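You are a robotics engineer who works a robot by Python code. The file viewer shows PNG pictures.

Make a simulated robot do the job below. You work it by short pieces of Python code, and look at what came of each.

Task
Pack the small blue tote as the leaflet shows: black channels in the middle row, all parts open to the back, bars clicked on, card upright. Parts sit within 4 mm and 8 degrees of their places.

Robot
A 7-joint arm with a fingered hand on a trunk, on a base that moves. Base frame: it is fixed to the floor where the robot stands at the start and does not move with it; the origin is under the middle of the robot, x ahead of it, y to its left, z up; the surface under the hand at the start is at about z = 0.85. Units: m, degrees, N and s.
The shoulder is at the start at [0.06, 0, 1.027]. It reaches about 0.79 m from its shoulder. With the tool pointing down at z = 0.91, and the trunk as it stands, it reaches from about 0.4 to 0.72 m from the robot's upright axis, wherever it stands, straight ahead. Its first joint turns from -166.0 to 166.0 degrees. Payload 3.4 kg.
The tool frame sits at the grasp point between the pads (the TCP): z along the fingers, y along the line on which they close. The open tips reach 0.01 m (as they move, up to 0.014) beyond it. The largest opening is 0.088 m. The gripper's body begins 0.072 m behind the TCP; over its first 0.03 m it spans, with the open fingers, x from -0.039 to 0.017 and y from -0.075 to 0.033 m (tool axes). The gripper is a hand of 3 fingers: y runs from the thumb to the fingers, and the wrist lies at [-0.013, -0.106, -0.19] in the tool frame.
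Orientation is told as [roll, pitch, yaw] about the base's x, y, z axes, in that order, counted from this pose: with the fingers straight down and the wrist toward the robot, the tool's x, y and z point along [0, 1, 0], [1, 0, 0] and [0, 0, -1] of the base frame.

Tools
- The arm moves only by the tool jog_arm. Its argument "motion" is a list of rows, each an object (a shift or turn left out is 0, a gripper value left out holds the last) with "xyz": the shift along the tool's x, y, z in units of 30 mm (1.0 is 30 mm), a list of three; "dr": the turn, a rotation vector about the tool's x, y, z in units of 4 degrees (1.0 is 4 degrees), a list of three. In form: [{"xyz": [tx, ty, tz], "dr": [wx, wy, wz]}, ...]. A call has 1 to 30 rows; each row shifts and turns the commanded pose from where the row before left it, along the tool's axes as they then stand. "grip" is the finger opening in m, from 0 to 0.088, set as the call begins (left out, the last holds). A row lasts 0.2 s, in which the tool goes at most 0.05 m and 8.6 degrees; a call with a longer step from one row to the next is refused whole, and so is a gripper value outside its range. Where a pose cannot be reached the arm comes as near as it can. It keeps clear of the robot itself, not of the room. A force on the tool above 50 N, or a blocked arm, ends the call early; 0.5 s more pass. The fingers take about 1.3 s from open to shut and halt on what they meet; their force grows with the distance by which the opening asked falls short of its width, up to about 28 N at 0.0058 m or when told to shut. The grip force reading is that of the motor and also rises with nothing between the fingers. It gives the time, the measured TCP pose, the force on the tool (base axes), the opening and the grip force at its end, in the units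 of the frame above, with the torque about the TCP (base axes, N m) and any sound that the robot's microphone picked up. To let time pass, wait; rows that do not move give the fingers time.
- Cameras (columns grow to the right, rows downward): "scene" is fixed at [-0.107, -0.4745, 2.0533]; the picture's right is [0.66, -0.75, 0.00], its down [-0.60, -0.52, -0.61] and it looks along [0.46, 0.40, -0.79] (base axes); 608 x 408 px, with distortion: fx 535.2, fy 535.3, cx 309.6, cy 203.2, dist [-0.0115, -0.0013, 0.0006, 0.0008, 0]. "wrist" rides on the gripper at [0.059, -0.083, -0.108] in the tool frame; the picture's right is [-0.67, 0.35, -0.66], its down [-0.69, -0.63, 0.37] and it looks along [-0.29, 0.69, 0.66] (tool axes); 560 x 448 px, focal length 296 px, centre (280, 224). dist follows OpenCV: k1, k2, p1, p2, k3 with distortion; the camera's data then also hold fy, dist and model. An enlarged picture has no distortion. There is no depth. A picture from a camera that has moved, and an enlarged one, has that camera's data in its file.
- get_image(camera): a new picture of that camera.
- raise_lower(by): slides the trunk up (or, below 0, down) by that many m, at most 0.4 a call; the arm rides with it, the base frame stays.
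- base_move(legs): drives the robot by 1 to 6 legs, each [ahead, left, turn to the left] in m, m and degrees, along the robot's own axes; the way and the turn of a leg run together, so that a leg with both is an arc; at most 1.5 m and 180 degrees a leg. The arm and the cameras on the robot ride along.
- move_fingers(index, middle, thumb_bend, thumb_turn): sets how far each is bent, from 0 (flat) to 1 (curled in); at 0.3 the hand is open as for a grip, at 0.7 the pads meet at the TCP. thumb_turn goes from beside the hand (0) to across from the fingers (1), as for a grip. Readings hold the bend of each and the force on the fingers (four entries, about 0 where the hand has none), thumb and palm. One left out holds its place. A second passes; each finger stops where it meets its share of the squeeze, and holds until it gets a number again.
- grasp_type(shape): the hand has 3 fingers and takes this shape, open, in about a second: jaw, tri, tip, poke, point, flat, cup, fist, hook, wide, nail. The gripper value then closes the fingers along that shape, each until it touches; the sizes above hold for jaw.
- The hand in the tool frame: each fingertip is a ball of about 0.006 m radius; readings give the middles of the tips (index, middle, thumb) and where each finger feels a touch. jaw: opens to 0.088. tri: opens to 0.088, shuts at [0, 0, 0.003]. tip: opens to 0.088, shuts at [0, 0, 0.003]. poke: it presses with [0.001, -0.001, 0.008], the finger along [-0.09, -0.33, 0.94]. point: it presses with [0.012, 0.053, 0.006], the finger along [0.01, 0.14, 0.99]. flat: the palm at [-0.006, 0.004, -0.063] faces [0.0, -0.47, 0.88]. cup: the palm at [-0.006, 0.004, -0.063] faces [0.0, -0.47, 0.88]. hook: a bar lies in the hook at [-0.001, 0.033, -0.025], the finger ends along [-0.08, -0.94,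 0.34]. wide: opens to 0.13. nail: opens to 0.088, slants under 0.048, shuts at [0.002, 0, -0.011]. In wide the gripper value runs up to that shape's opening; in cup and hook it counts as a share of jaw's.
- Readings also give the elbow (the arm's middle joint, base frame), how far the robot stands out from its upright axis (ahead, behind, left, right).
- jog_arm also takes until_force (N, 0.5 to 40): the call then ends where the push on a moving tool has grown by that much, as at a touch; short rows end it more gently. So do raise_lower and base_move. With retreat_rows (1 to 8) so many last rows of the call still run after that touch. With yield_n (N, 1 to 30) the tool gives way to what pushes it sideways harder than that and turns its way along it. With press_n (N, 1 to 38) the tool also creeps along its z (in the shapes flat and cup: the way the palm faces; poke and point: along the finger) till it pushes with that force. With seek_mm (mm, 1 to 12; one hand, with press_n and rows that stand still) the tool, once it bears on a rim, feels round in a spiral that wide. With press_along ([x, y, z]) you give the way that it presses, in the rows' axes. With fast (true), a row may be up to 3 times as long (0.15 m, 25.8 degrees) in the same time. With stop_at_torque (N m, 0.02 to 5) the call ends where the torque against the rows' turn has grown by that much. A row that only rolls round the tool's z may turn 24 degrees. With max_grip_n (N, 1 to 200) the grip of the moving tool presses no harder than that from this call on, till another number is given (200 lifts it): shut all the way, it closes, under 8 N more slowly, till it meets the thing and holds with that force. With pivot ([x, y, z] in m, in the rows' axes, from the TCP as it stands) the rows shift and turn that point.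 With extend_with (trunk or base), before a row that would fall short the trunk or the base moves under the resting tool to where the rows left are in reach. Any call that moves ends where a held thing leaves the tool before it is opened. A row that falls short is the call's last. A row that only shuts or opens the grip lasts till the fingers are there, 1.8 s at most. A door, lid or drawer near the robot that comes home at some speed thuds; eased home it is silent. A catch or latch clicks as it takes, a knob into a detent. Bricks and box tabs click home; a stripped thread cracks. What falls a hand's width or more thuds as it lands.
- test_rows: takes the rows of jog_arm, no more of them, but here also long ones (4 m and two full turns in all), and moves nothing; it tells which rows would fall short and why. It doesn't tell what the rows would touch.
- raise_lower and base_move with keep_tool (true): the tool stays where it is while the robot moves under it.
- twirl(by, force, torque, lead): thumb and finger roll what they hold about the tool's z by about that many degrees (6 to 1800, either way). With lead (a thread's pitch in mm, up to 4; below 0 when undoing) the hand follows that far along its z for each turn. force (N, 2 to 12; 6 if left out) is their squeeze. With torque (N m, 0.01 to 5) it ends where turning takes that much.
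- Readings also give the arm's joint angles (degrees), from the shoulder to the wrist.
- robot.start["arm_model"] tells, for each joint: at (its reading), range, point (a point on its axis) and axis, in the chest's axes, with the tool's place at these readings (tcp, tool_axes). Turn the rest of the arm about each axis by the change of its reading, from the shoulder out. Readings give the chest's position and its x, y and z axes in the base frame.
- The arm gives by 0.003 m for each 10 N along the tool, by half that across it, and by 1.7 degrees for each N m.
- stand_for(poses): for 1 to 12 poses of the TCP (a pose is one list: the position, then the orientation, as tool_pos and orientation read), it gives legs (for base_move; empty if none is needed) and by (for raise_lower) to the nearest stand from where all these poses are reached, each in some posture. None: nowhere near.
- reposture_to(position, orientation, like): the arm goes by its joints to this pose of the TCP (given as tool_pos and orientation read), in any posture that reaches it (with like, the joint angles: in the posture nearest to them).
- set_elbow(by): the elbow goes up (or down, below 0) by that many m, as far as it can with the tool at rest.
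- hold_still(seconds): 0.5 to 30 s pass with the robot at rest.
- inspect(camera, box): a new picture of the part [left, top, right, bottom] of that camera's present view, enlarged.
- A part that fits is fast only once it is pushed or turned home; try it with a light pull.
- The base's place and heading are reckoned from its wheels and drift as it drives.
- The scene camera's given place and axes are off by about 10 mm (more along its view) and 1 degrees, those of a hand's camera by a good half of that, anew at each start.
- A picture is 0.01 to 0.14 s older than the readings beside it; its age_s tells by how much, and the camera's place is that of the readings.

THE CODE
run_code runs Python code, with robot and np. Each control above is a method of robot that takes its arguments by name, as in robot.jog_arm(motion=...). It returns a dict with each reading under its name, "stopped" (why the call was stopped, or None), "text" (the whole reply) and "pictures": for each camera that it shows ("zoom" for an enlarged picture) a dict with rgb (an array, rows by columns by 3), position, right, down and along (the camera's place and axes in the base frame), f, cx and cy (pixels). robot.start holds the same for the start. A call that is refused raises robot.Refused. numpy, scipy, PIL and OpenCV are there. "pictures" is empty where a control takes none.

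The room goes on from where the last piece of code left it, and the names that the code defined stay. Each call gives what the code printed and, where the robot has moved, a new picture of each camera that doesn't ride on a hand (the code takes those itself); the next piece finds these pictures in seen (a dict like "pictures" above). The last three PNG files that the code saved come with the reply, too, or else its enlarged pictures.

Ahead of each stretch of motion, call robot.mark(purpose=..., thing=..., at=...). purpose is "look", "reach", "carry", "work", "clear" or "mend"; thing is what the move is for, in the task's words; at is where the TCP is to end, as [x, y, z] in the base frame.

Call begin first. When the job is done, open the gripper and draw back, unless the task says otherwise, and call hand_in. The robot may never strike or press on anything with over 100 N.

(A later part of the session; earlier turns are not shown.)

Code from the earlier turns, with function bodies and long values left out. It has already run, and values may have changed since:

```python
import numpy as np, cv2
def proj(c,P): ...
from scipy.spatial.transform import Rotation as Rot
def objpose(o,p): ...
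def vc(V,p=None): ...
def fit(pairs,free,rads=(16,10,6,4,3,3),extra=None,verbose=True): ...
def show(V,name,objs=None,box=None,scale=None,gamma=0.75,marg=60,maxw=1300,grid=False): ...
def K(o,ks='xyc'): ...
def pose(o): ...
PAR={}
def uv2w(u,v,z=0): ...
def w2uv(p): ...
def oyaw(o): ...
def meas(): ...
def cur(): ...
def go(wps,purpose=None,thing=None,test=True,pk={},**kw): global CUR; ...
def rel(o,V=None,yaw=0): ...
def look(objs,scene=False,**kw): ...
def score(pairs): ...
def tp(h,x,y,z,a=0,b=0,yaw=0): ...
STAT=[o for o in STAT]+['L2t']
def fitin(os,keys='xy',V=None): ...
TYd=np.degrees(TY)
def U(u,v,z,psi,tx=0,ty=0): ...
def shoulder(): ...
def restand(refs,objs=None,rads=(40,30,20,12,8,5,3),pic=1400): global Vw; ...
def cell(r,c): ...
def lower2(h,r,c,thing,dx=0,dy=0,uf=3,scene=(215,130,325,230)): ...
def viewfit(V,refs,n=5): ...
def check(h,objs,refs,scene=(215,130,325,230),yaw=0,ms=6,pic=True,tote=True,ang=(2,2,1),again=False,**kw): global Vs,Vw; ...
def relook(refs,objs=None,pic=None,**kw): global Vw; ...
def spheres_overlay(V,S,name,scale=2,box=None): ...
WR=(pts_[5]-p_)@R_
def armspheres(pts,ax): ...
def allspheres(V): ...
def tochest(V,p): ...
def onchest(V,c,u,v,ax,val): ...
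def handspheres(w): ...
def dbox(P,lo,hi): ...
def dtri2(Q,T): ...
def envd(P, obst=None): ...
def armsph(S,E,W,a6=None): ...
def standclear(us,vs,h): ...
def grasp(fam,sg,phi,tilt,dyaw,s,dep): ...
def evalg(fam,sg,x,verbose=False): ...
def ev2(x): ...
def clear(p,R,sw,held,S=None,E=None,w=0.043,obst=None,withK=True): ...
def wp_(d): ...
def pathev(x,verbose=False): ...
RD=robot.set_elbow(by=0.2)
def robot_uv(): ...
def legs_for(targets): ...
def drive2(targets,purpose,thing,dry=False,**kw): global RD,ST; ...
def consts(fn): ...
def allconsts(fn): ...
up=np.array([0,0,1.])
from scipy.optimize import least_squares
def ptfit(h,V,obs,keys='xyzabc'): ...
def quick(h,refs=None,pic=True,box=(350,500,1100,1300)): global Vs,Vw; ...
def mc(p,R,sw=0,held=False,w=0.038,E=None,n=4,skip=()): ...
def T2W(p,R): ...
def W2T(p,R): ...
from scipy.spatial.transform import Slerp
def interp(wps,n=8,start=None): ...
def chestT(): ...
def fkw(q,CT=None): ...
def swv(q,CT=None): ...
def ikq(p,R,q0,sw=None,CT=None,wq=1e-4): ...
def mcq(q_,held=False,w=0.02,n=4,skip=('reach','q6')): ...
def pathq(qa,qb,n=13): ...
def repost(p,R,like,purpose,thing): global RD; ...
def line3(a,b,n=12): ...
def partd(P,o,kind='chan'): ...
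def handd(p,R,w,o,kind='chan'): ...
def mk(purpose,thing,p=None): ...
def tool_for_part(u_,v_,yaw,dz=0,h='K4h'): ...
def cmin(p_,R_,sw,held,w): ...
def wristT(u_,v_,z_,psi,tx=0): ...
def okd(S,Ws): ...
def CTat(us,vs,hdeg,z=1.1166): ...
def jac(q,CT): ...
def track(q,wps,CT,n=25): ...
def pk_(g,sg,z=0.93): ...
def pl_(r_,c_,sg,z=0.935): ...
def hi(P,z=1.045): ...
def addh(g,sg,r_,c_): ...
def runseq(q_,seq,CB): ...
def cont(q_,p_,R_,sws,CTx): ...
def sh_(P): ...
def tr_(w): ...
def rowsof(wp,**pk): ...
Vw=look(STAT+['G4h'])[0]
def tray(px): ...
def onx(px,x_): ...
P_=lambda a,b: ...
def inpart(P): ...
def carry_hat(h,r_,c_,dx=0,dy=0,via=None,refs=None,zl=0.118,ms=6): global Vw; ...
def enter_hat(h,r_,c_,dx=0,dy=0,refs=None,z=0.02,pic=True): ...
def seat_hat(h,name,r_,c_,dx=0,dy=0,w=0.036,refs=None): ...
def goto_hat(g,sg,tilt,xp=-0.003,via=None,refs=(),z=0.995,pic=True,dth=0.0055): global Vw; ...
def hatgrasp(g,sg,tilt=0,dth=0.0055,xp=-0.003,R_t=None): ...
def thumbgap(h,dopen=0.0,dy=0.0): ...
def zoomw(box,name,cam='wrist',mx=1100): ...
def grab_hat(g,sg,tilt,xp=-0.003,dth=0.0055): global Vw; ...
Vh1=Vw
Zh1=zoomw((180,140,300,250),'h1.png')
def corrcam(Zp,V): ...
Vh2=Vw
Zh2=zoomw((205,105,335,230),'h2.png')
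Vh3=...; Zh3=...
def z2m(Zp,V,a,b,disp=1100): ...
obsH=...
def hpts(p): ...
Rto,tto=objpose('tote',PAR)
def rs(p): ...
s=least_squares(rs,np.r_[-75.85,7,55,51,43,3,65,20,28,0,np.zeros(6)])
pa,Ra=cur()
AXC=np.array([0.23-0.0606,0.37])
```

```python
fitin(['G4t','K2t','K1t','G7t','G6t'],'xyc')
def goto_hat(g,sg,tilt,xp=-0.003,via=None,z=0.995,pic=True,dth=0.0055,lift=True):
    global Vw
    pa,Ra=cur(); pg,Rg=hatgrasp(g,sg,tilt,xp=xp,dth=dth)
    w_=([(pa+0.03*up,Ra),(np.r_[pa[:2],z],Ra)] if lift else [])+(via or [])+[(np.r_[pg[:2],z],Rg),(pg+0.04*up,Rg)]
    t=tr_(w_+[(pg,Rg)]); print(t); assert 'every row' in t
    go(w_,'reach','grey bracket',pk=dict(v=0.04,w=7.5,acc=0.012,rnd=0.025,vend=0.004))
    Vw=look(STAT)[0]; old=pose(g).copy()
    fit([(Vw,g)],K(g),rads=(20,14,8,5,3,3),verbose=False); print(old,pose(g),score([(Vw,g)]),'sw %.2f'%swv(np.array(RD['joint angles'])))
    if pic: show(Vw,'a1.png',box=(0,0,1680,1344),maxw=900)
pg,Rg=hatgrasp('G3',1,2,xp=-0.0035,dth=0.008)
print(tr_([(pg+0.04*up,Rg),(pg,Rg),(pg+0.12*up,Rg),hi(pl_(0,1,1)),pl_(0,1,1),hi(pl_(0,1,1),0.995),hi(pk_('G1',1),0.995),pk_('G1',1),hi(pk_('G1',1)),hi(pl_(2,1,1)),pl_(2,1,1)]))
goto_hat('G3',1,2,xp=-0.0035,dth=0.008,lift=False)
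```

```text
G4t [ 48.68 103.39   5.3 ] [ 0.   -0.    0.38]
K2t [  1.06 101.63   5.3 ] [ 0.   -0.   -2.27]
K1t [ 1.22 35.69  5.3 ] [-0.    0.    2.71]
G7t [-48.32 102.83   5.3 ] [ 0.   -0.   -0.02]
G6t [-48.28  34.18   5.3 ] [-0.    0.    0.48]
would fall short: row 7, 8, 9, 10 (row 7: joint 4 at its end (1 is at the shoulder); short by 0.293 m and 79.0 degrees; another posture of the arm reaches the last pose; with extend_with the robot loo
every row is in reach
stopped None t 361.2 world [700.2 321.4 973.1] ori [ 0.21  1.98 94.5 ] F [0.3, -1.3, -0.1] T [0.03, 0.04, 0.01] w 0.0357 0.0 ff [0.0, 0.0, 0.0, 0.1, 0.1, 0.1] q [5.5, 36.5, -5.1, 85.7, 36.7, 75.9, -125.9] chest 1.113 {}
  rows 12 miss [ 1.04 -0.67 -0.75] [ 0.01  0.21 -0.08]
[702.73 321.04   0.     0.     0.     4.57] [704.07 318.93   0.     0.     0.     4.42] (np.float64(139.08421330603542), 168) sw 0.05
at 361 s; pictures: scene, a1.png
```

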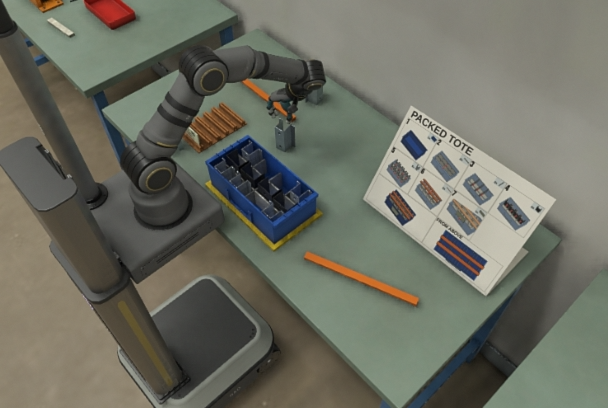

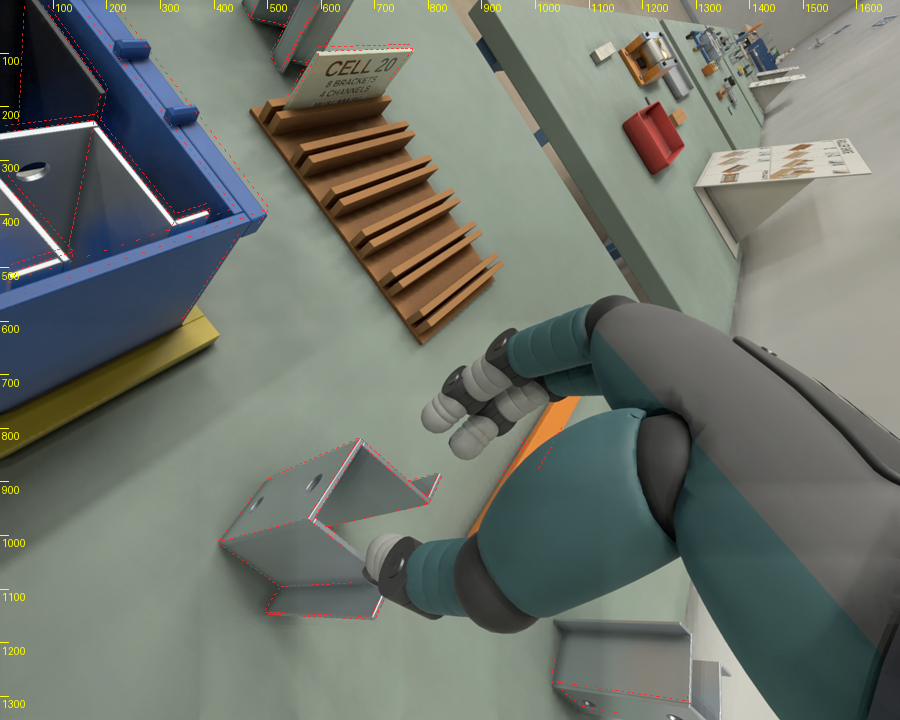

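```python
Vcardback=Vw
REF=['tote','L1t','L2t','G6t','G8t','K1t','K4t','G7t']
grab_hat('G3',1,2,xp=-0.0035,dth=0.008)
carry_hat('G3h',0,1,dx=0.0005)
```

```text
stopped None t 363.4 world [700.7 319.1 932.5] ori [ 0.2   2.02 94.47] F [-0.1, -0.8, -0.1] T [0.02, 0.01, -0.01] w 0.0499 0.1 ff [0.0, 0.1, 0.1, 0.0, 0.0, 0.0] q [6.5, 41.3, -4.3, 85.9, 37.4, 71.7, -129.0] chest 1.113 {}
  rows 8 miss [ 0.21 -0.82 -1.38] [-0.04  0.2   0.05]
stopped None t 365.2 world [700.8 319.2 932.4] ori [ 0.18  2.02 94.47] F [0.2, 0.9, 1.1] T [0.05, 0.05, 0.01] w 0.027 15.9 ff [10.1, 5.0, 0.1, 0.0, 15.1, 0.1] q [6.5, 41.3, -4.3, 85.9, 37.4, 71.7, -129.0] chest 1.113 {'mean force': [0.02, 0.13, 0.11], 'touch': [[0.0063, 0.0162, 0.0036], [-0.0085, 0.0163, 0.0036], [-0.0002, -0.0178, 0.0036]]}
msfit G3h [(143, 168), (143, 168), (55, 170), (89, 163), (143, 168), (143, 168)]
(array([-2.06,  1.41, 82.53]), array([-1.61,  1.44, 89.12]))
[0.6583 0.4019 0.8499] [ 5.3358  0.0875 -0.0683]
every row is in reach
stopped None t 368.5 world [ 453.2  202.1 1035.2] ori [-0.1   1.77 82.4 ] F [-1.0, 0.2, -1.9] T [0.02, -0.02, 0.0] w 0.026 15.4 ff [10.8, 5.0, 0.0, 0.0, 15.8, 0.1] q [26.9, -1.2, -20.9, 125.2, 23.2, 83.5, -144.8] chest 1.1124 {'touch': [[0.0041, 0.0169, 0.0041], [-0.0086, 0.0161, 0.003], [0.0017, -0.0166, 0.0024]]}
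  rows 15 miss [-1.91  0.01 -1.57] [ 0.13 -0.21  0.32]
corr [-0.5, 0.8, 0.4, 0.8, -0.3, -0.3] scores [('tote', 154, 172), ('L1t', 44, 49), ('L2t', 20, 22), ('G3h', 141, 165)] scene [35, 46]
in tote [-51.21 -34.92 102.8 ] [-0.44  0.09 -2.28]
(array([-1.63,  0.48, 82.55]), array([-0.85,  1.2 , 91.72])) target -49.0 -34.8 sw -0.01
at 369 s; pictures: scene, a2.png, a1.png
```

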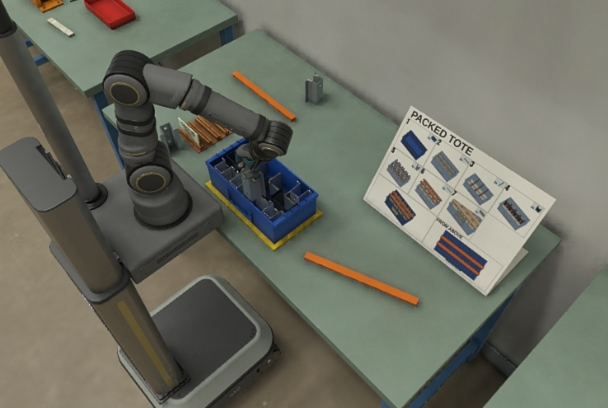

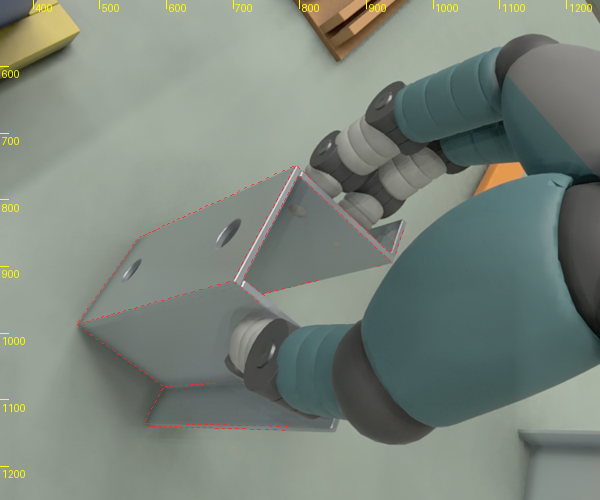

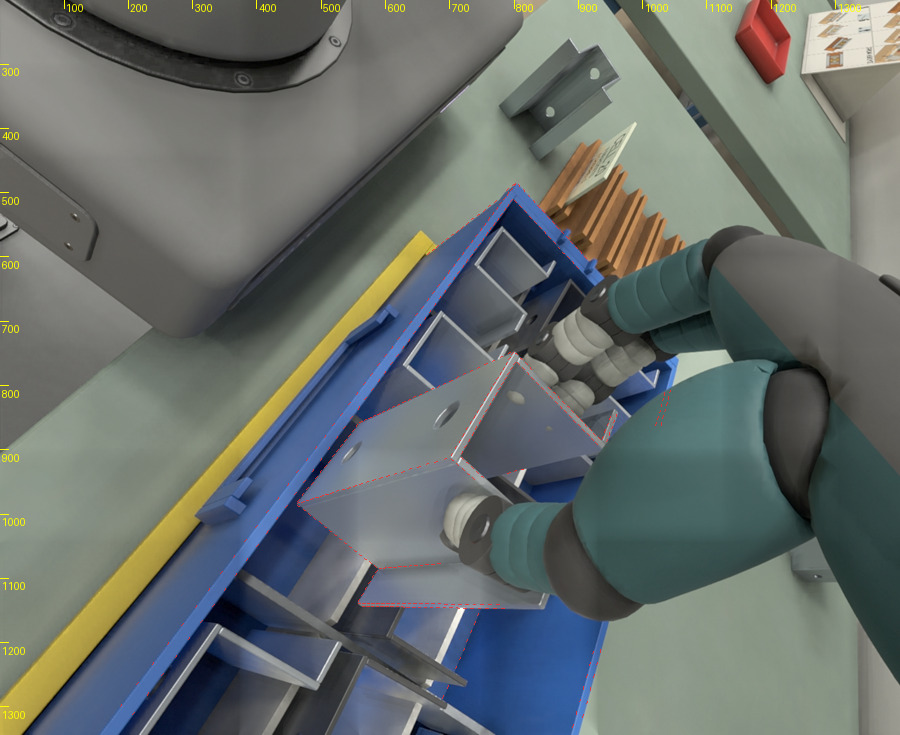

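```python
Vh4=Vw
enter_hat('G3h',0,1,dx=0.0005,dy=0.0003,pic=False); Vh5=Vw
pos,ang=rel('G3h',Vw)
if RD['stopped'] is None and pos[2]<23 and seat_hat('G3h','G3t',0,1,dx=0.0005,dy=0.0003,w=0.037):
    relook(REF,pic=None); fitin(['G3t'],'xyc'); Vh6=Vw
show(Vw,'a1.png',box=(100,300,1300,1344),maxw=1000)
```

```text
stopped stopped in row 11: the force on the tool changed by as much as was asked; the commanded pose now lies on the row's line, as far along as the tool got t 371.2 world [458.3 199.8 997.4] ori [-0.32  1.52 84.5 ] F [0.7, -0.1, -1.1] T [-0.03, 0.0, 0.02] w 0.0269 15.8 ff [10.5, 5.8, 0.1, 0.0, 16.3, 0.1] q [27.0, 5.3, -20.7, 126.5, 25.1, 78.1, -150.8] chest 1.1123 {'touch': [[0.0051, 0.0161, 0.0028], [-0.0089, 0.0177, 0.0026], [-0.0005, -0.0181, 0.0016]], 'stopped in row 11': "the force on the tool changed by as much as was asked; the commanded pose now lies on the row's line, as far along as the tool got"}
  rows 19 miss [ 3.1  -2.63 44.67] [-0.25 -0.09 -0.16]
corr [-0.9, 1.2, -0.2, 0.5, -1.2, 0.4] scores [('tote', 154, 161), ('L1t', 24, 33), ('L2t', 14, 17), ('G3h', 127, 166)] scene [21, 32]
in tote [-44.25 -36.11  64.85] [-0.4  -0.93  3.24]
(array([-3.26,  0.18, 82.23]), array([-1.3 ,  0.42, 88.36])) target -49.0 -34.8
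at 371 s; pictures: scene, a1.png
```

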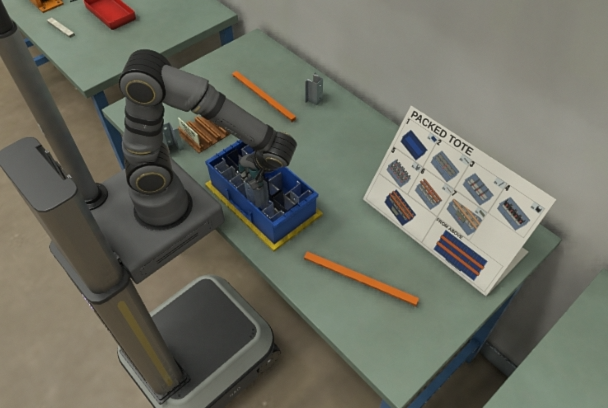

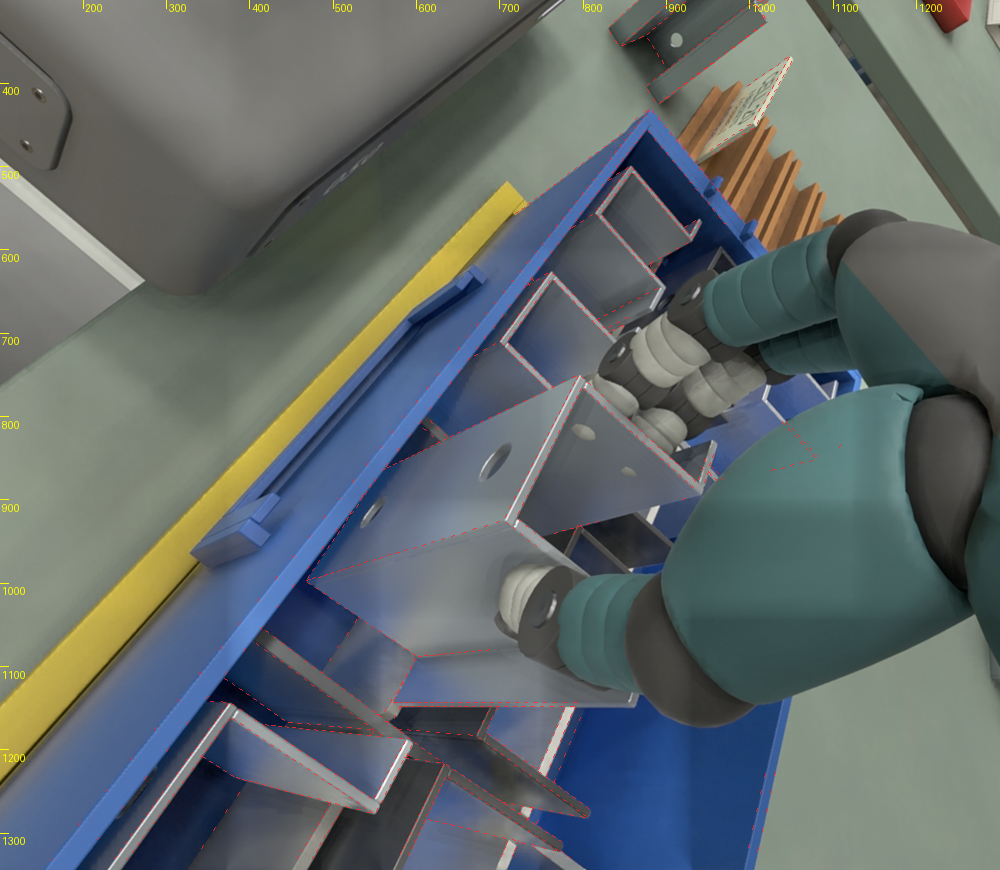

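```python
x,y=cell(0,1); y+=0.0003
pa,Ra=cur()
go([(pa+0.003*up,Ra),tp('G3h',x+0.0008,y,0.068,yaw=0.5)],'mend','grey bracket',pk=dict(v=0.003,w=1.2,acc=0.002,rnd=0.001,vend=0.002))
check('G3h',STAT,REF,ms=3,ang=(1,1,2),pic=False)
pos,ang=rel('G3h',Vw)
if abs(pos[0]-x*1000)<2.2 and abs(pos[1]-y*1000)<2.2 and abs(ang[2])<3.5:
    go([tp('G3h',x,y,0.066),tp('G3h',x,y,0.02)],'carry','grey bracket',pk=dict(v=0.005,w=1.5,acc=0.004,rnd=0.001,vend=0.003),until_force=3)
    check('G3h',STAT,REF,ms=3,ang=(1,1,2),pic=False)
show(Vw,'a1.png',box=(100,300,1300,1344),maxw=900)
```

```text
stopped None t 372.6 world [ 454.7  200.9 1000.2] ori [ 0.32  0.8  81.48] F [1.1, 0.1, -2.0] T [0.01, 0.01, 0.02] w 0.0264 16.0 ff [10.0, 5.0, 0.0, 0.0, 14.9, 0.0] q [27.4, 4.5, -21.2, 127.0, 25.7, 78.6, -148.7] chest 1.1124 {'touch': [[0.004, 0.0157, 0.004], [-0.0092, 0.0157, 0.003], [0.0003, -0.0169, 0.0019]]}
  rows 5 miss [-0.27 -1.57 -0.26] [ 0.25 -0.27 -0.31]
corr [0.0, 1.7, 0.3, 1.0, -0.2, 1.0] scores [('tote', 154, 165), ('L1t', 30, 35), ('L2t', 17, 19), ('G3h', 126, 150)] scene [18, 32]
in tote [-49.83 -33.74  67.81] [ 0.53  0.91 -1.31]
stopped None t 375.4 world [454.6 201.7 953.7] ori [-0.37  1.34 83.05] F [-0.1, 0.2, -1.6] T [-0.03, -0.01, -0.01] w 0.0264 16.1 ff [10.0, 4.9, 0.0, 0.0, 14.8, 0.0] q [28.0, 11.4, -20.6, 129.3, 28.5, 71.0, -155.6] chest 1.1124 {'touch': [[0.0037, 0.0163, 0.0039], [-0.0092, 0.0165, 0.0028], [-0.0001, -0.0179, 0.0014]]}
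  rows 12 miss [ 0.33 -0.98  1.05] [-0.05  0.23  0.21]
corr [0.2, 1.3, 0.5, 0.7, 0.3, -0.2] scores [('tote', 143, 153), ('L1t', 14, 22), ('L2t', 6, 14), ('G3h', 88, 112)] scene [6, 11]
in tote [-48.56 -34.14  21.48] [-0.1   0.09  0.13]
at 375 s; pictures: scene, a1.png
```

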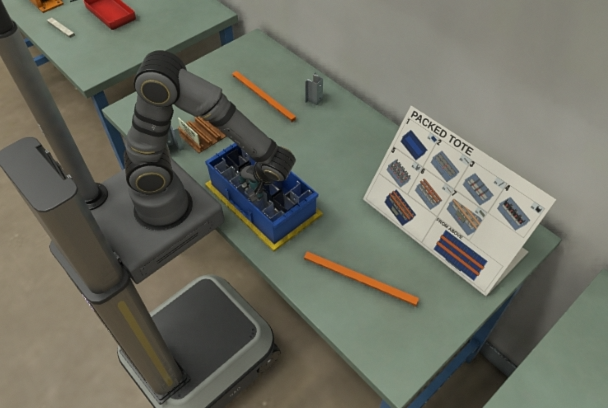

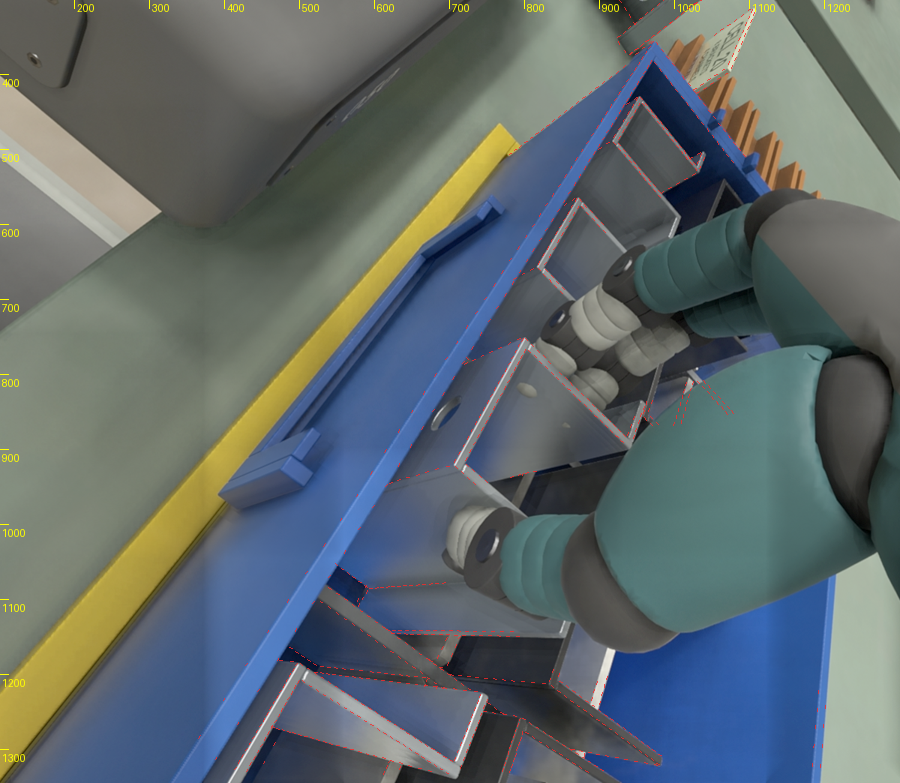

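```python
Vh5=Vw
if seat_hat('G3h','G3t',0,1,dx=0.0003,dy=0.0003,w=0.037):
    relook(REF,pic=None); fitin(['G3t'],'xyc'); Vh6=Vw
    Zh6=zoomw((130,170,290,330),'h6.png')
    pa,Ra=cur()
    for sg in (1,-1):
      pg,Rg=hatgrasp('G1',sg,0,xp=-0.0035,dth=0.008)
      for vu in ((0.53,0.42,45),(0.56,0.48,30),(0.50,0.45,90)):
        via=[U(vu[0],vu[1],1.0,vu[2])]
        back=[hi(via[0]),hi(pl_(2,1 if sg>0 else 2,sg)),pl_(2,1 if sg>0 else 2,sg)]
        print(sg,vu,tr_([(pa+0.06*up,Ra)]+via+[(pg+0.06*up,Rg),(pg,Rg),(pg+0.118*up,Rg)]+back))
```

```text
stopped stopped in row 6: the force on the tool changed by as much as was asked; the commanded pose now lies on the row's line, as far along as the tool got t 377.3 world [454.2 201.2 937.6] ori [-0.27  1.42 83.  ] F [-1.1, -0.1, -0.9] T [0.0, 0.04, 0.01] w 0.0267 15.6 ff [10.1, 5.2, 0.0, 0.1, 15.2, 0.0] q [28.5, 14.5, -20.2, 129.5, 29.9, 68.7, -157.9] chest 1.1123 {'touch': [[0.0035, 0.0156, 0.0038], [-0.0086, 0.0168, 0.0031], [-0.0003, -0.0175, 0.0025]], 'stopped in row 6': "the force on the tool changed by as much as was asked; the commanded pose now lies on the row's line, as far along as the tool got"}
  rows 6 miss [-0.34 -1.39  2.86] [-0.19  0.2   0.08]
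corr [0.4, 1.0, 0.3, 1.0, -0.4, -0.3] scores [('tote', 140, 151), ('L1t', 13, 16), ('L2t', 4, 16), ('G3h', 77, 85)] scene [3, 4]
in tote [-48.16 -34.86   5.14] [-0.16 -0.27 -0.11]
stopped None t 378.5 world [454.6 201.4 937.4] ori [-0.29  1.43 83.01] F [-0.5, 0.7, 0.1] T [0.03, 0.03, 0.0] w 0.0366 0.1 ff [0.0, 0.1, 0.0, 0.0, 0.1, 0.0] q [28.5, 14.5, -20.1, 129.5, 30.0, 68.6, -157.9] chest 1.1124 {'mean force': [0.01, -0.14, 0.02]}
corr [0.3, 1.0, 0.1, 1.1, -0.4, -0.2] [('tote', 140, 151), ('L1t', 13, 16), ('L2t', 2, 13), ('G6t', 23, 27), ('G8t', 93, 104), ('K1t', 3, 14), ('K4t', 16, 37), ('G7t', 42, 48)]
G3t [-48.54 -34.54   5.3 ] [-0.    0.    0.07]
1 (0.53, 0.42, 45) would fall short: row 3, 4, 5, 6 (row 3: joint 4 at its end (1 is at the shoulder); short by 0.23 m and 52.0 degrees; another posture of the arm reaches the last pose; with extend_with the robot looks
1 (0.56, 0.48, 30) would fall short: row 3, 4, 5 (row 3: joint 4 at its end (1 is at the shoulder); short by 0.178 m and 33.0 degrees; another posture of the arm reaches the last pose; with extend_with the robot looks f
1 (0.5, 0.45, 90) would fall short: row 3, 4, 5, 6 (row 3: joint 4 at its end (1 is at the shoulder); short by 0.162 m and 79.0 degrees; another posture of the arm reaches the last pose; with extend_with the robot look
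-1 (0.53, 0.42, 45) would fall short: row 7 (row 7: joint 4 at its end (1 is at the shoulder); short by 0.07 m and 99.0 degrees; another posture of the arm reaches the last pose; with extend_with the robot looks for a pl
-1 (0.56, 0.48, 30) every row is in reach
-1 (0.5, 0.45, 90) would fall short: row 7 (row 7: joint 4 at its end (1 is at the shoulder); short by 0.085 m and 120.0 degrees; another posture of the arm reaches the last pose; with extend_with the robot looks for a
at 379 s; pictures: scene, h6.png
```

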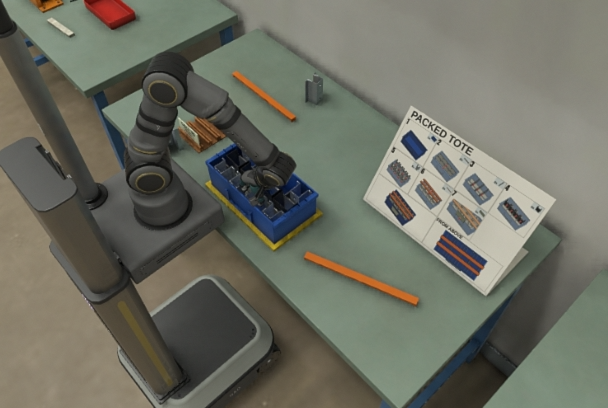

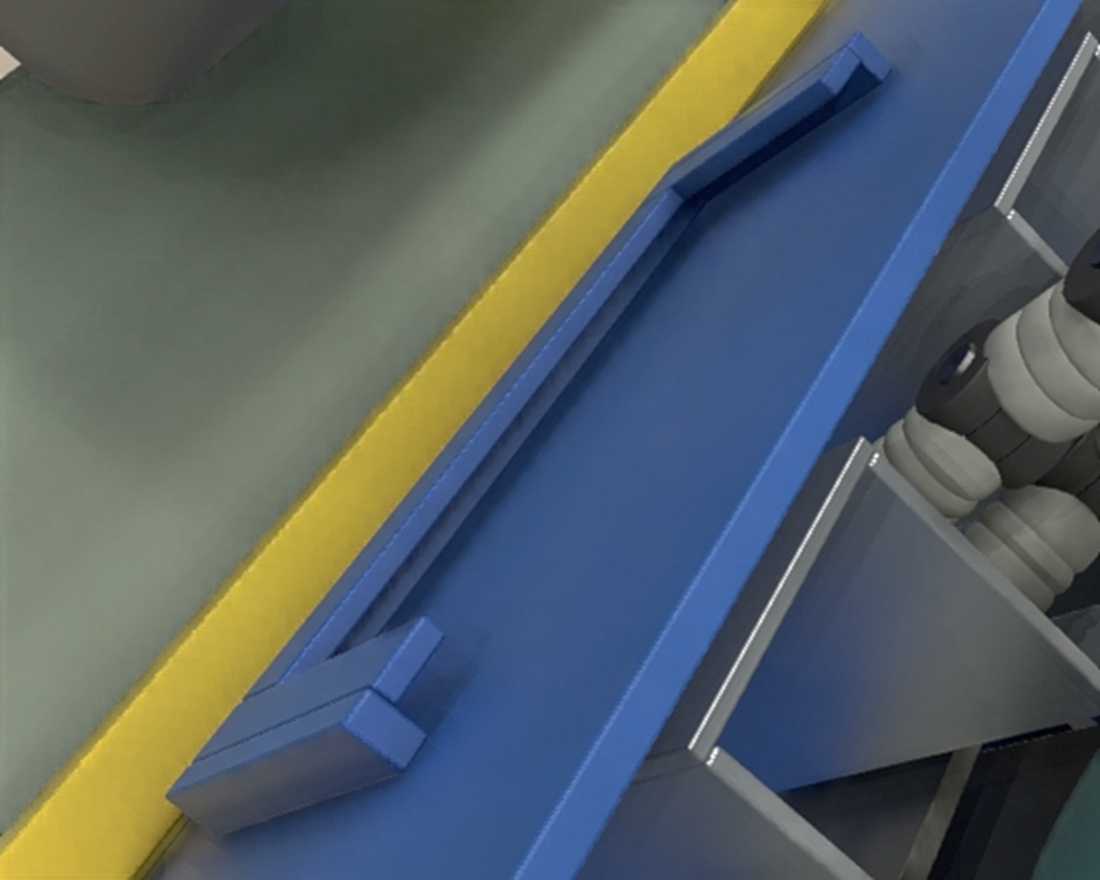

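```python
def arc(A,B,n=4,rmin=0.255,long=False):
    S=uv2w(*shoulder()); Wa=A[0]+A[1]@WR-S; Wb=B[0]+B[1]@WR-S
    a0,a1=np.arctan2(Wa[1],Wa[0]),np.arctan2(Wb[1],Wb[0]); r0,r1=np.hypot(*Wa[:2]),np.hypot(*Wb[:2])
    sl=Slerp([0,1],Rot.from_matrix([A[1],B[1]])); out=[]
    for t_ in np.linspace(0,1,n+2)[1:-1]:
        R_=sl(t_).as_matrix(); Wl=Wa+(Wb-Wa)*t_
        r=max(np.hypot(*Wl[:2]),rmin); a=np.arctan2(Wl[1],Wl[0])
        out.append((S+np.array([r*np.cos(a),r*np.sin(a),Wl[2]])-R_@WR,R_))
    return out
pg,Rg=hatgrasp('G1',1,0,xp=-0.0035,dth=0.008)
A_=(np.r_[pa[:2],1.0],Ra); B_=(np.r_[pg[:2],1.0],Rg)
via1=arc(A_,B_,n=5)
print([w2uv(p_).round(3) for p_,R_ in via1])
A2_=(pg+0.118*up,Rg); B2_=hi(pl_(2,1,1),1.048); via2=arc(A2_,B2_,n=4,rmin=0.24)
print(tr_([A_]+via1+[B_,(pg,Rg),A2_]+via2+[B2_,pl_(2,1,1)]))
CT=chestT(); q_=np.array(RD['joint angles'])
for w_ in ([A_]+via1+[B_,(pg,Rg)],[A2_]+via2+[B2_,pl_(2,1,1)]):
    q_,wr,mm=track(q_,w_,CT); print(q_.round(0),wr,mm,swv(q_))
```

```text
[array([0.449, 0.325, 1.   ]), array([0.515, 0.38 , 1.   ]), array([0.555, 0.488, 1.   ]), array([0.514, 0.598, 1.   ]), array([0.447, 0.63 , 1.   ])]
every row is in reach
[ 26. -63.  93. 138.  43.  40.  50.] 1.2260751670472629e-10 5.131386653678675 1.0951394250322193
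[  16.   29.  -25.  110.   41.   75. -152.] 1.5394561222873769e-12 6.642138283490198 0.20710493555372828
at 379 s; pictures: scene
```

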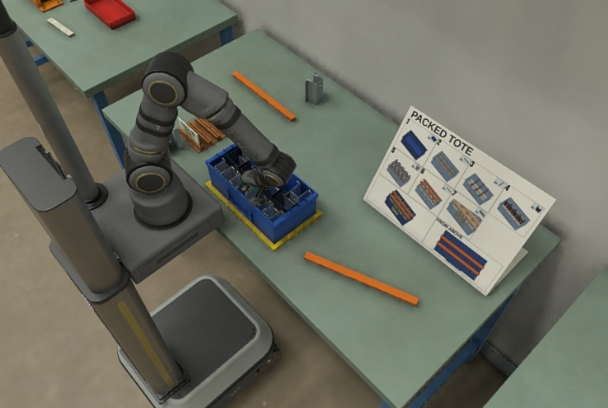

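```python
goto_hat('G1',1,0,xp=-0.0035,dth=0.008,via=via1,z=1.0)
```

```text
every row is in reach
stopped None t 385.7 world [476.8 580.  975. ] ori [ -0.02  -0.45 -18.36] F [0.5, -0.6, -1.4] T [0.01, 0.01, 0.01] w 0.0366 0.0 ff [0.0, 0.0, 0.0, 0.0, 0.0, 0.1] q [72.1, -0.8, 147.1, 137.7, -49.8, 51.9, 122.4] chest 1.1143 {}
  rows 22 miss [-0.24  0.8   0.37] [-0.16 -0.42  0.1 ]
[ 474.83  576.24    0.      0.      0.   -108.45] [ 474.57  577.08    0.      0.      0.   -108.09] (np.float64(120.75050817460887), 173) sw 0.01
at 386 s; pictures: scene, a1.png
```

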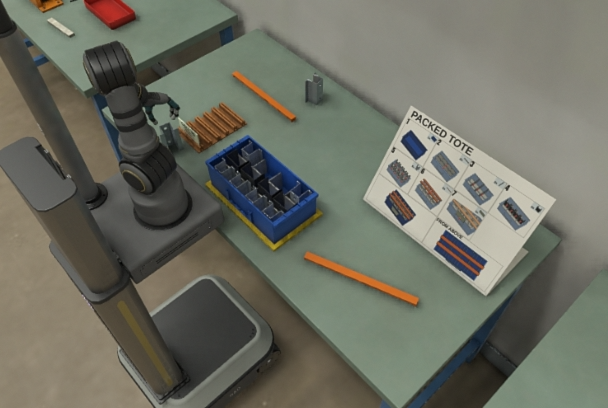

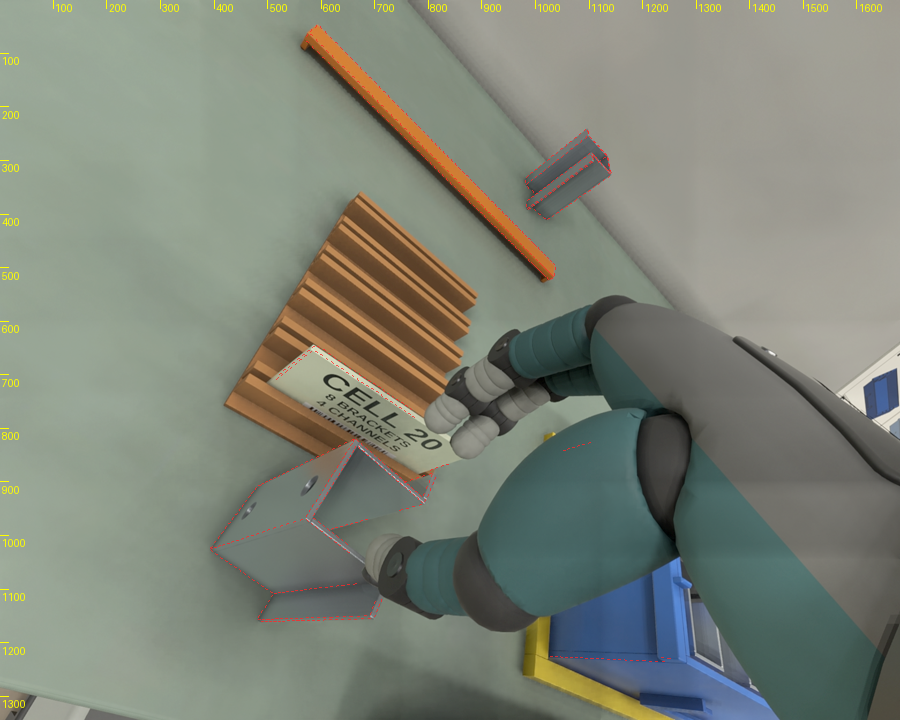

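```python
Vcardfront=Vw
pg,Rg=hatgrasp('G1',1,0,xp=-0.0035,dth=0.008)
A2_=(pg+0.118*up,Rg); via2=arc(A2_,B2_,n=4,rmin=0.245)
print(tr_([(pg,Rg),A2_]+via2+[B2_,pl_(2,1,1)]))
pg2,Rg2=hatgrasp('G2',-1,0,dth=0.008)
print(tr_([(pg,Rg),A2_]+via2+[B2_,pl_(2,1,1),hi(pl_(2,1,1),0.995),(pg2+0.06*up,Rg2),(pg2,Rg2),(pg2+0.118*up,Rg2),hi(pl_(2,2,-1)),pl_(2,2,-1)]))
```

```text
every row is in reach
every row is in reach
at 386 s; pictures: scene
```

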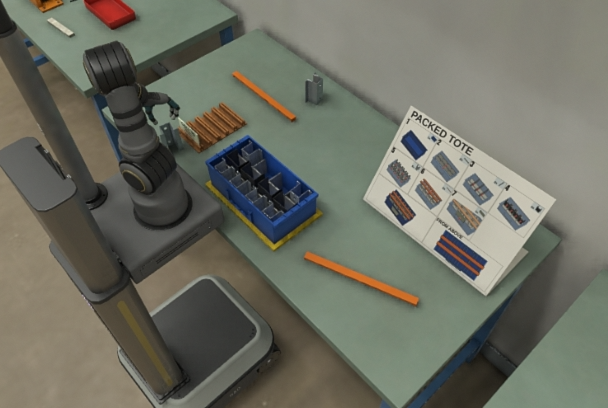

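```python
REF=['tote','L1t','L2t','G3t','G6t','G8t','K3t','K4t','K1t','G5t']
grab_hat('G1',1,0,xp=-0.0035,dth=0.008)
pa,Ra=cur(); x,y=cell(2,1)
via2=arc((pa+0.118*up,Ra),tp('G1h',x,y,0.116),n=3,rmin=0.245)
carry_hat('G1h',2,1,via=via2,dy=0.0003)
```

```text
stopped None t 387.9 world [477.1 579.2 934.4] ori [ -0.1    0.53 -18.44] F [0.3, 1.0, 0.5] T [0.03, 0.01, -0.01] w 0.0483 0.1 ff [0.0, 0.0, 0.0, 0.1, 0.0, 0.0] q [59.0, -11.8, 132.3, 138.6, -45.7, 40.5, 123.4] chest 1.1144 {}
  rows 8 miss [ 0.27 -0.88 -0.2 ] [ 0.07  0.54 -0.35]
stopped None t 390.0 world [477.1 578.3 934.8] ori [ -0.03   0.46 -18.46] F [-0.1, -1.0, -0.6] T [0.03, -0.04, -0.02] w 0.0282 15.5 ff [9.9, 4.6, 0.0, 0.0, 14.5, 0.0] q [58.9, -11.5, 132.2, 138.8, -46.0, 40.5, 123.6] chest 1.1144 {'mean force': [0.06, 0.15, -0.13], 'touch': [[0.0061, 0.0169, 0.0039], [-0.0098, 0.0157, 0.0026], [-0.0001, -0.0178, 0.0024]]}
msfit G1h [(108, 162), (107, 162), (47, 145), (108, 162), (108, 162), (107, 162)]
(array([-3.98, -0.32, 84.53]), array([-0.65,  0.45, 89.2 ]))
[0.4006 0.6289 0.8502] [-107.6593   -0.1569    0.2416]
every row is in reach
stopped None t 395.2 world [ 550.6  189.8 1038.7] ori [-0.38  0.69 81.91] F [0.9, -0.3, -1.3] T [0.0, -0.03, 0.0] w 0.0279 16.0 ff [9.9, 4.6, 0.0, 0.1, 14.6, 0.0] q [94.0, 92.5, 111.8, 106.6, -50.7, 98.8, -66.0] chest 1.1112 {'touch': [[0.0061, 0.016, 0.0032], [-0.0093, 0.0156, 0.0033], [0.0003, -0.0187, 0.0016]]}
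  rows 21 miss [ 0.48 -0.77 -0.05] [-0.08 -0.5  -0.22]
corr [0.6, 0.6, -0.2, -1.0, -0.6, 0.6] scores [('tote', 190, 229), ('L1t', 103, 162), ('L2t', 141, 158), ('G1h', 137, 166)] scene [0, 0]
in tote [ 49.09 -35.86 103.86] [-0.75  0.58 -0.07]
(array([-2.2 , -1.51, 84.43]), array([ 0.77,  0.79, 89.08])) target 49.0 -34.8 sw -1.81
at 395 s; pictures: scene, a2.png, a1.png
```

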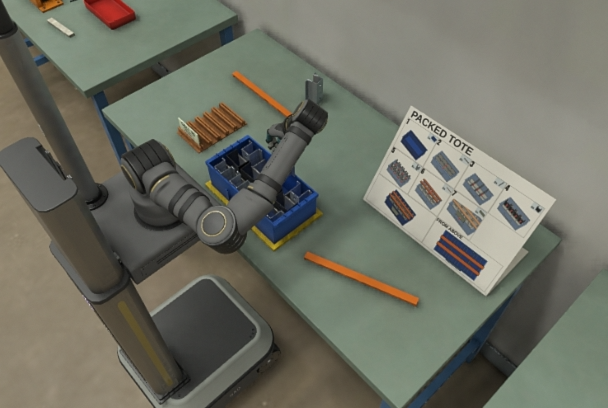

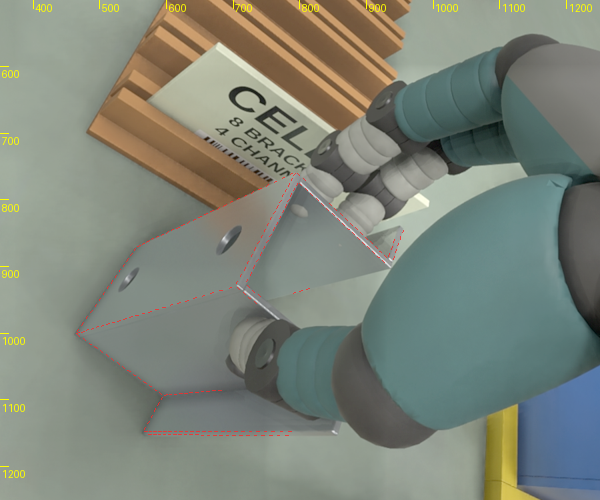

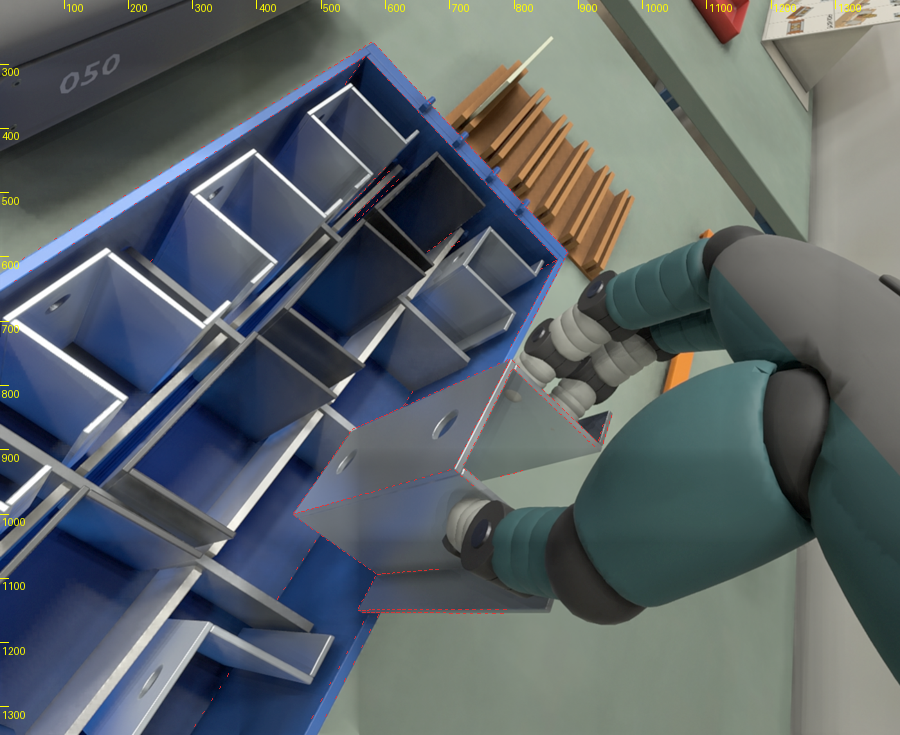

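```python
CT=chestT(); q=np.array(RD['joint angles']); x,y=cell(2,1)
print(mcq(q))
q_,wr,mm=track(q,[tp('G1h',x,y,0.003)],CT); print(q_.round(0),wr,mm,swv(q_))
p_,R_,pts,ax=fkw(q_); S_,E_,W_=[w2uv(pts[i]) for i in (1,3,5)]
print(S_,E_,W_)
for t_ in np.linspace(0,1,6):
    P=E_+(W_-E_)*t_; print(P.round(3),round(float(dbox(P[None],(0.393,0.141,0.85),(0.553,0.439,0.955))[0]),3))
print(tr_([tp('G1h',x,y,0.003)]))
```

```text
[0.524 0.256 1.038] E[0.25 0.12 1.11] tote:74 G4:156 G3:167 table:176 G5:247 panel:264 gusset:298 G6:330 G2:36
[ 99. 101.  98. 112. -61.  91. -73.] 4.3321223153431224e-15 16.48792306134787 -1.8036723742833802
[0.2292 0.3796 1.1116] [0.225  0.1205 1.0685] [0.5303 0.1506 1.1275]
[0.225 0.121 1.068] 0.204
[0.286 0.127 1.08 ] 0.165
[0.347 0.133 1.092] 0.145
[0.408 0.139 1.104] 0.149
[0.469 0.145 1.116] 0.161
[0.53  0.151 1.128] 0.173
every row is in reach
at 395 s; pictures: scene
```

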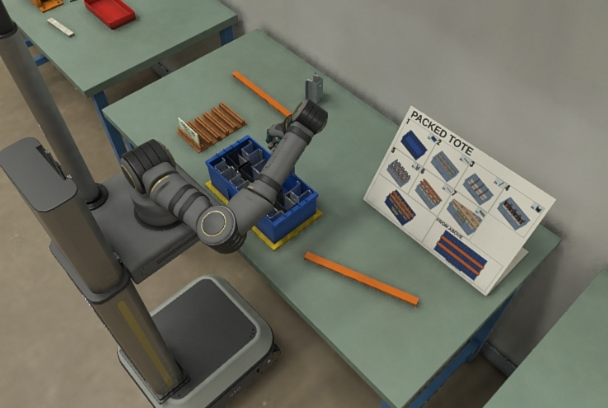

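```python
enter_hat('G1h',2,1,dy=0.0003,pic=False)
pos,ang=rel('G1h',Vw)
if RD['stopped'] is None and pos[2]<23 and seat_hat('G1h','G1t',2,1,dy=0.0003,w=0.037):
    relook(REF,pic=None); fitin(['G1t'],'xyc')
show(Vw,'a1.png',box=(100,300,1300,1344),maxw=900)
```

```text
stopped None t 399.2 world [548.9 190.4 955.1] ori [-0.69 -0.15 82.34] F [0.6, 0.1, -1.8] T [0.01, 0.0, 0.0] w 0.0279 15.8 ff [9.9, 4.6, 0.0, 0.0, 14.6, 0.0] q [99.0, 97.7, 99.4, 111.4, -57.8, 91.2, -73.5] chest 1.1149 {'touch': [[0.0068, 0.0159, 0.0031], [-0.0078, 0.0157, 0.0033], [0.0, -0.0181, 0.0024]]}
  rows 18 miss [-1.39 -0.41  0.56] [0.17 0.29 0.33]
corr [-0.7, 1.1, 0.1, 1.6, 0.0, 1.3] scores [('tote', 162, 208), ('L1t', 134, 198), ('L2t', 116, 146), ('G1h', 77, 122)] scene [0, 0]
in tote [ 46.18 -34.23  20.65] [-0.09  0.45  0.18]
(array([-1.96, -2.03, 84.36]), array([ 1.12,  0.64, 89.31])) target 49.0 -34.8
stopped stopped in row 6: the force on the tool changed by as much as was asked; the commanded pose now lies on the row's line, as far along as the tool got t 401.1 world [550.8 189.6 939.7] ori [-1.05  0.13 82.  ] F [-0.7, -0.7, -1.4] T [0.0, 0.03, 0.02] w 0.0279 16.4 ff [9.9, 4.7, 0.1, 0.1, 14.9, 0.0] q [99.3, 98.4, 97.2, 111.7, -59.7, 89.2, -74.4] chest 1.1149 {'touch': [[0.0063, 0.0159, 0.0036], [-0.0088, 0.0158, 0.0036], [0.0002, -0.0185, 0.0019]], 'stopped in row 6': "the force on the tool changed by as much as was asked; the commanded pose now lies on the row's line, as far along as the tool got"}
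  rows 6 miss [ 0.47 -1.26  3.21] [-0.45  0.13 -0.23]
corr [0.0, 1.4, 0.4, -0.8, -4.1, -1.8] scores [('tote', 133, 213), ('L1t', 151, 201), ('L2t', 119, 146), ('G1h', 72, 100)] scene [0, 0]
in tote [ 49.55 -34.96   5.88] [-0.42 -0.05 -0.11]
stopped None t 402.5 world [550.9 189.4 939.7] ori [-1.07  0.03 82.03] F [0.3, 0.3, 0.3] T [-0.03, 0.03, -0.03] w 0.0363 0.0 ff [0.1, 0.1, 0.0, 0.1, 0.0, 0.0] q [99.3, 98.4, 97.2, 111.5, -59.7, 89.3, -74.5] chest 1.1149 {'mean force': [0.11, 0.12, -0.03]}
corr [0.3, 0.9, -0.0, -1.2, -0.9, -1.2] [('tote', 157, 215), ('L1t', 101, 201), ('L2t', 122, 148), ('G3t', 137, 255), ('G6t', 117, 171), ('G8t', 17, 55), ('K3t', 69, 165), ('K4t', 82, 193), ('K1t', 61, 118), ('G5t', 85, 114)]
G1t [ 49.97 -34.72   5.3 ] [-0.    0.    0.33]
at 403 s; pictures: scene, a1.png
```

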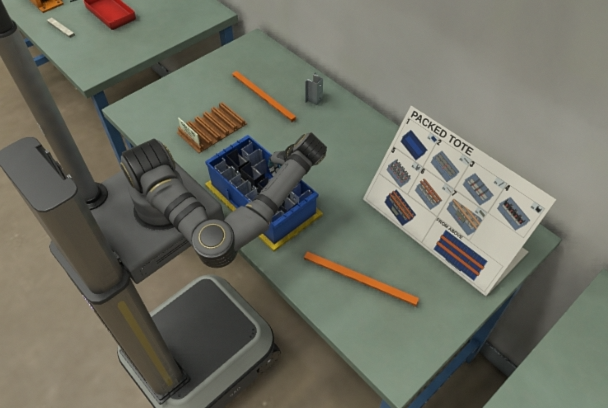

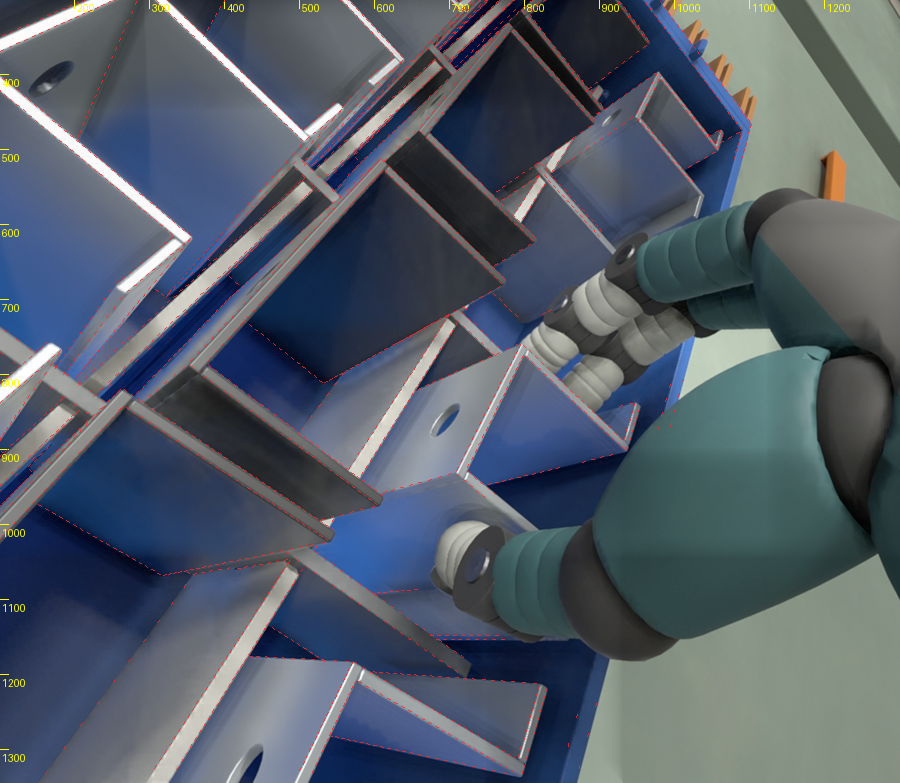

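```python
pa,Ra=cur(); CT=chestT(); q=np.array(RD['joint angles'])
pg,Rg=hatgrasp('G2',-1,-2,dth=0.008)
res_=[]
for dz in (0.06,0.09):
  qa,e_,mm=track(q,[(pa+dz*up,Ra)],CT)
  for fr in (0.5,0.75,0.92,1.0):
    for z_ in (0.985,1.02,1.06):
      pv=pa+(pg-pa)*fr; pv[2]=z_
      for fo in (0.6,1.0):
        Rv=Slerp([0,1],Rot.from_matrix([Ra,Rg]))(fo).as_matrix()
        for sw in (0.0,-0.3,0.3):
          qb,e_=ikq(pv,Rv,np.array([0,60,10,50,0,45,-10.]),sw,CT)
          if e_>0.002 or qb[5]<5: continue
          dev,zm,L_=pathq(qa,qb); res_.append((dev,zm,L_,dz,fr,z_,fo,sw,qb.round(0)))
res_=[r_ for r_ in res_ if r_[1]>0.98]; res_.sort(key=lambda r_:r_[0])
for r_ in res_[:16]: print(np.round(r_[:8],3),r_[8])
print(tr_([(pa+0.06*up,Ra),(pg+0.06*up,Rg),(pg,Rg)]))
q_,wr,mm=track(q,[(pa+0.06*up,Ra),(pg+0.06*up,Rg),(pg,Rg)],CT); print(q_.round(0),wr,swv(q_),mcq(q_))
```

```text
[ 0.059  0.991  0.255  0.06   0.5    1.06   1.    -0.3  ] [ 64.  18.  64. 110. -14.  24.  -6.]
[ 0.064  1.005  0.257  0.09   0.5    1.06   1.    -0.3  ] [ 64.  18.  64. 110. -14.  24.  -6.]
[ 0.091  0.995  0.293  0.09   0.5    1.06   0.6   -0.3  ] [ 51.  23.  46.  99.  20.  41. -65.]
every row is in reach
[ 20.  80.  74.  54. -90.  47.  28.] 1.8709252009604542e-10 -1.2424401346158507 [0.872 0.491 0.935] E[0.48 0.32 1.15] G2:-15 wall:69 table:73 tote:129 G3:151 G4:169 panel:309 G5:328 gusset:3
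at 403 s; pictures: scene
```

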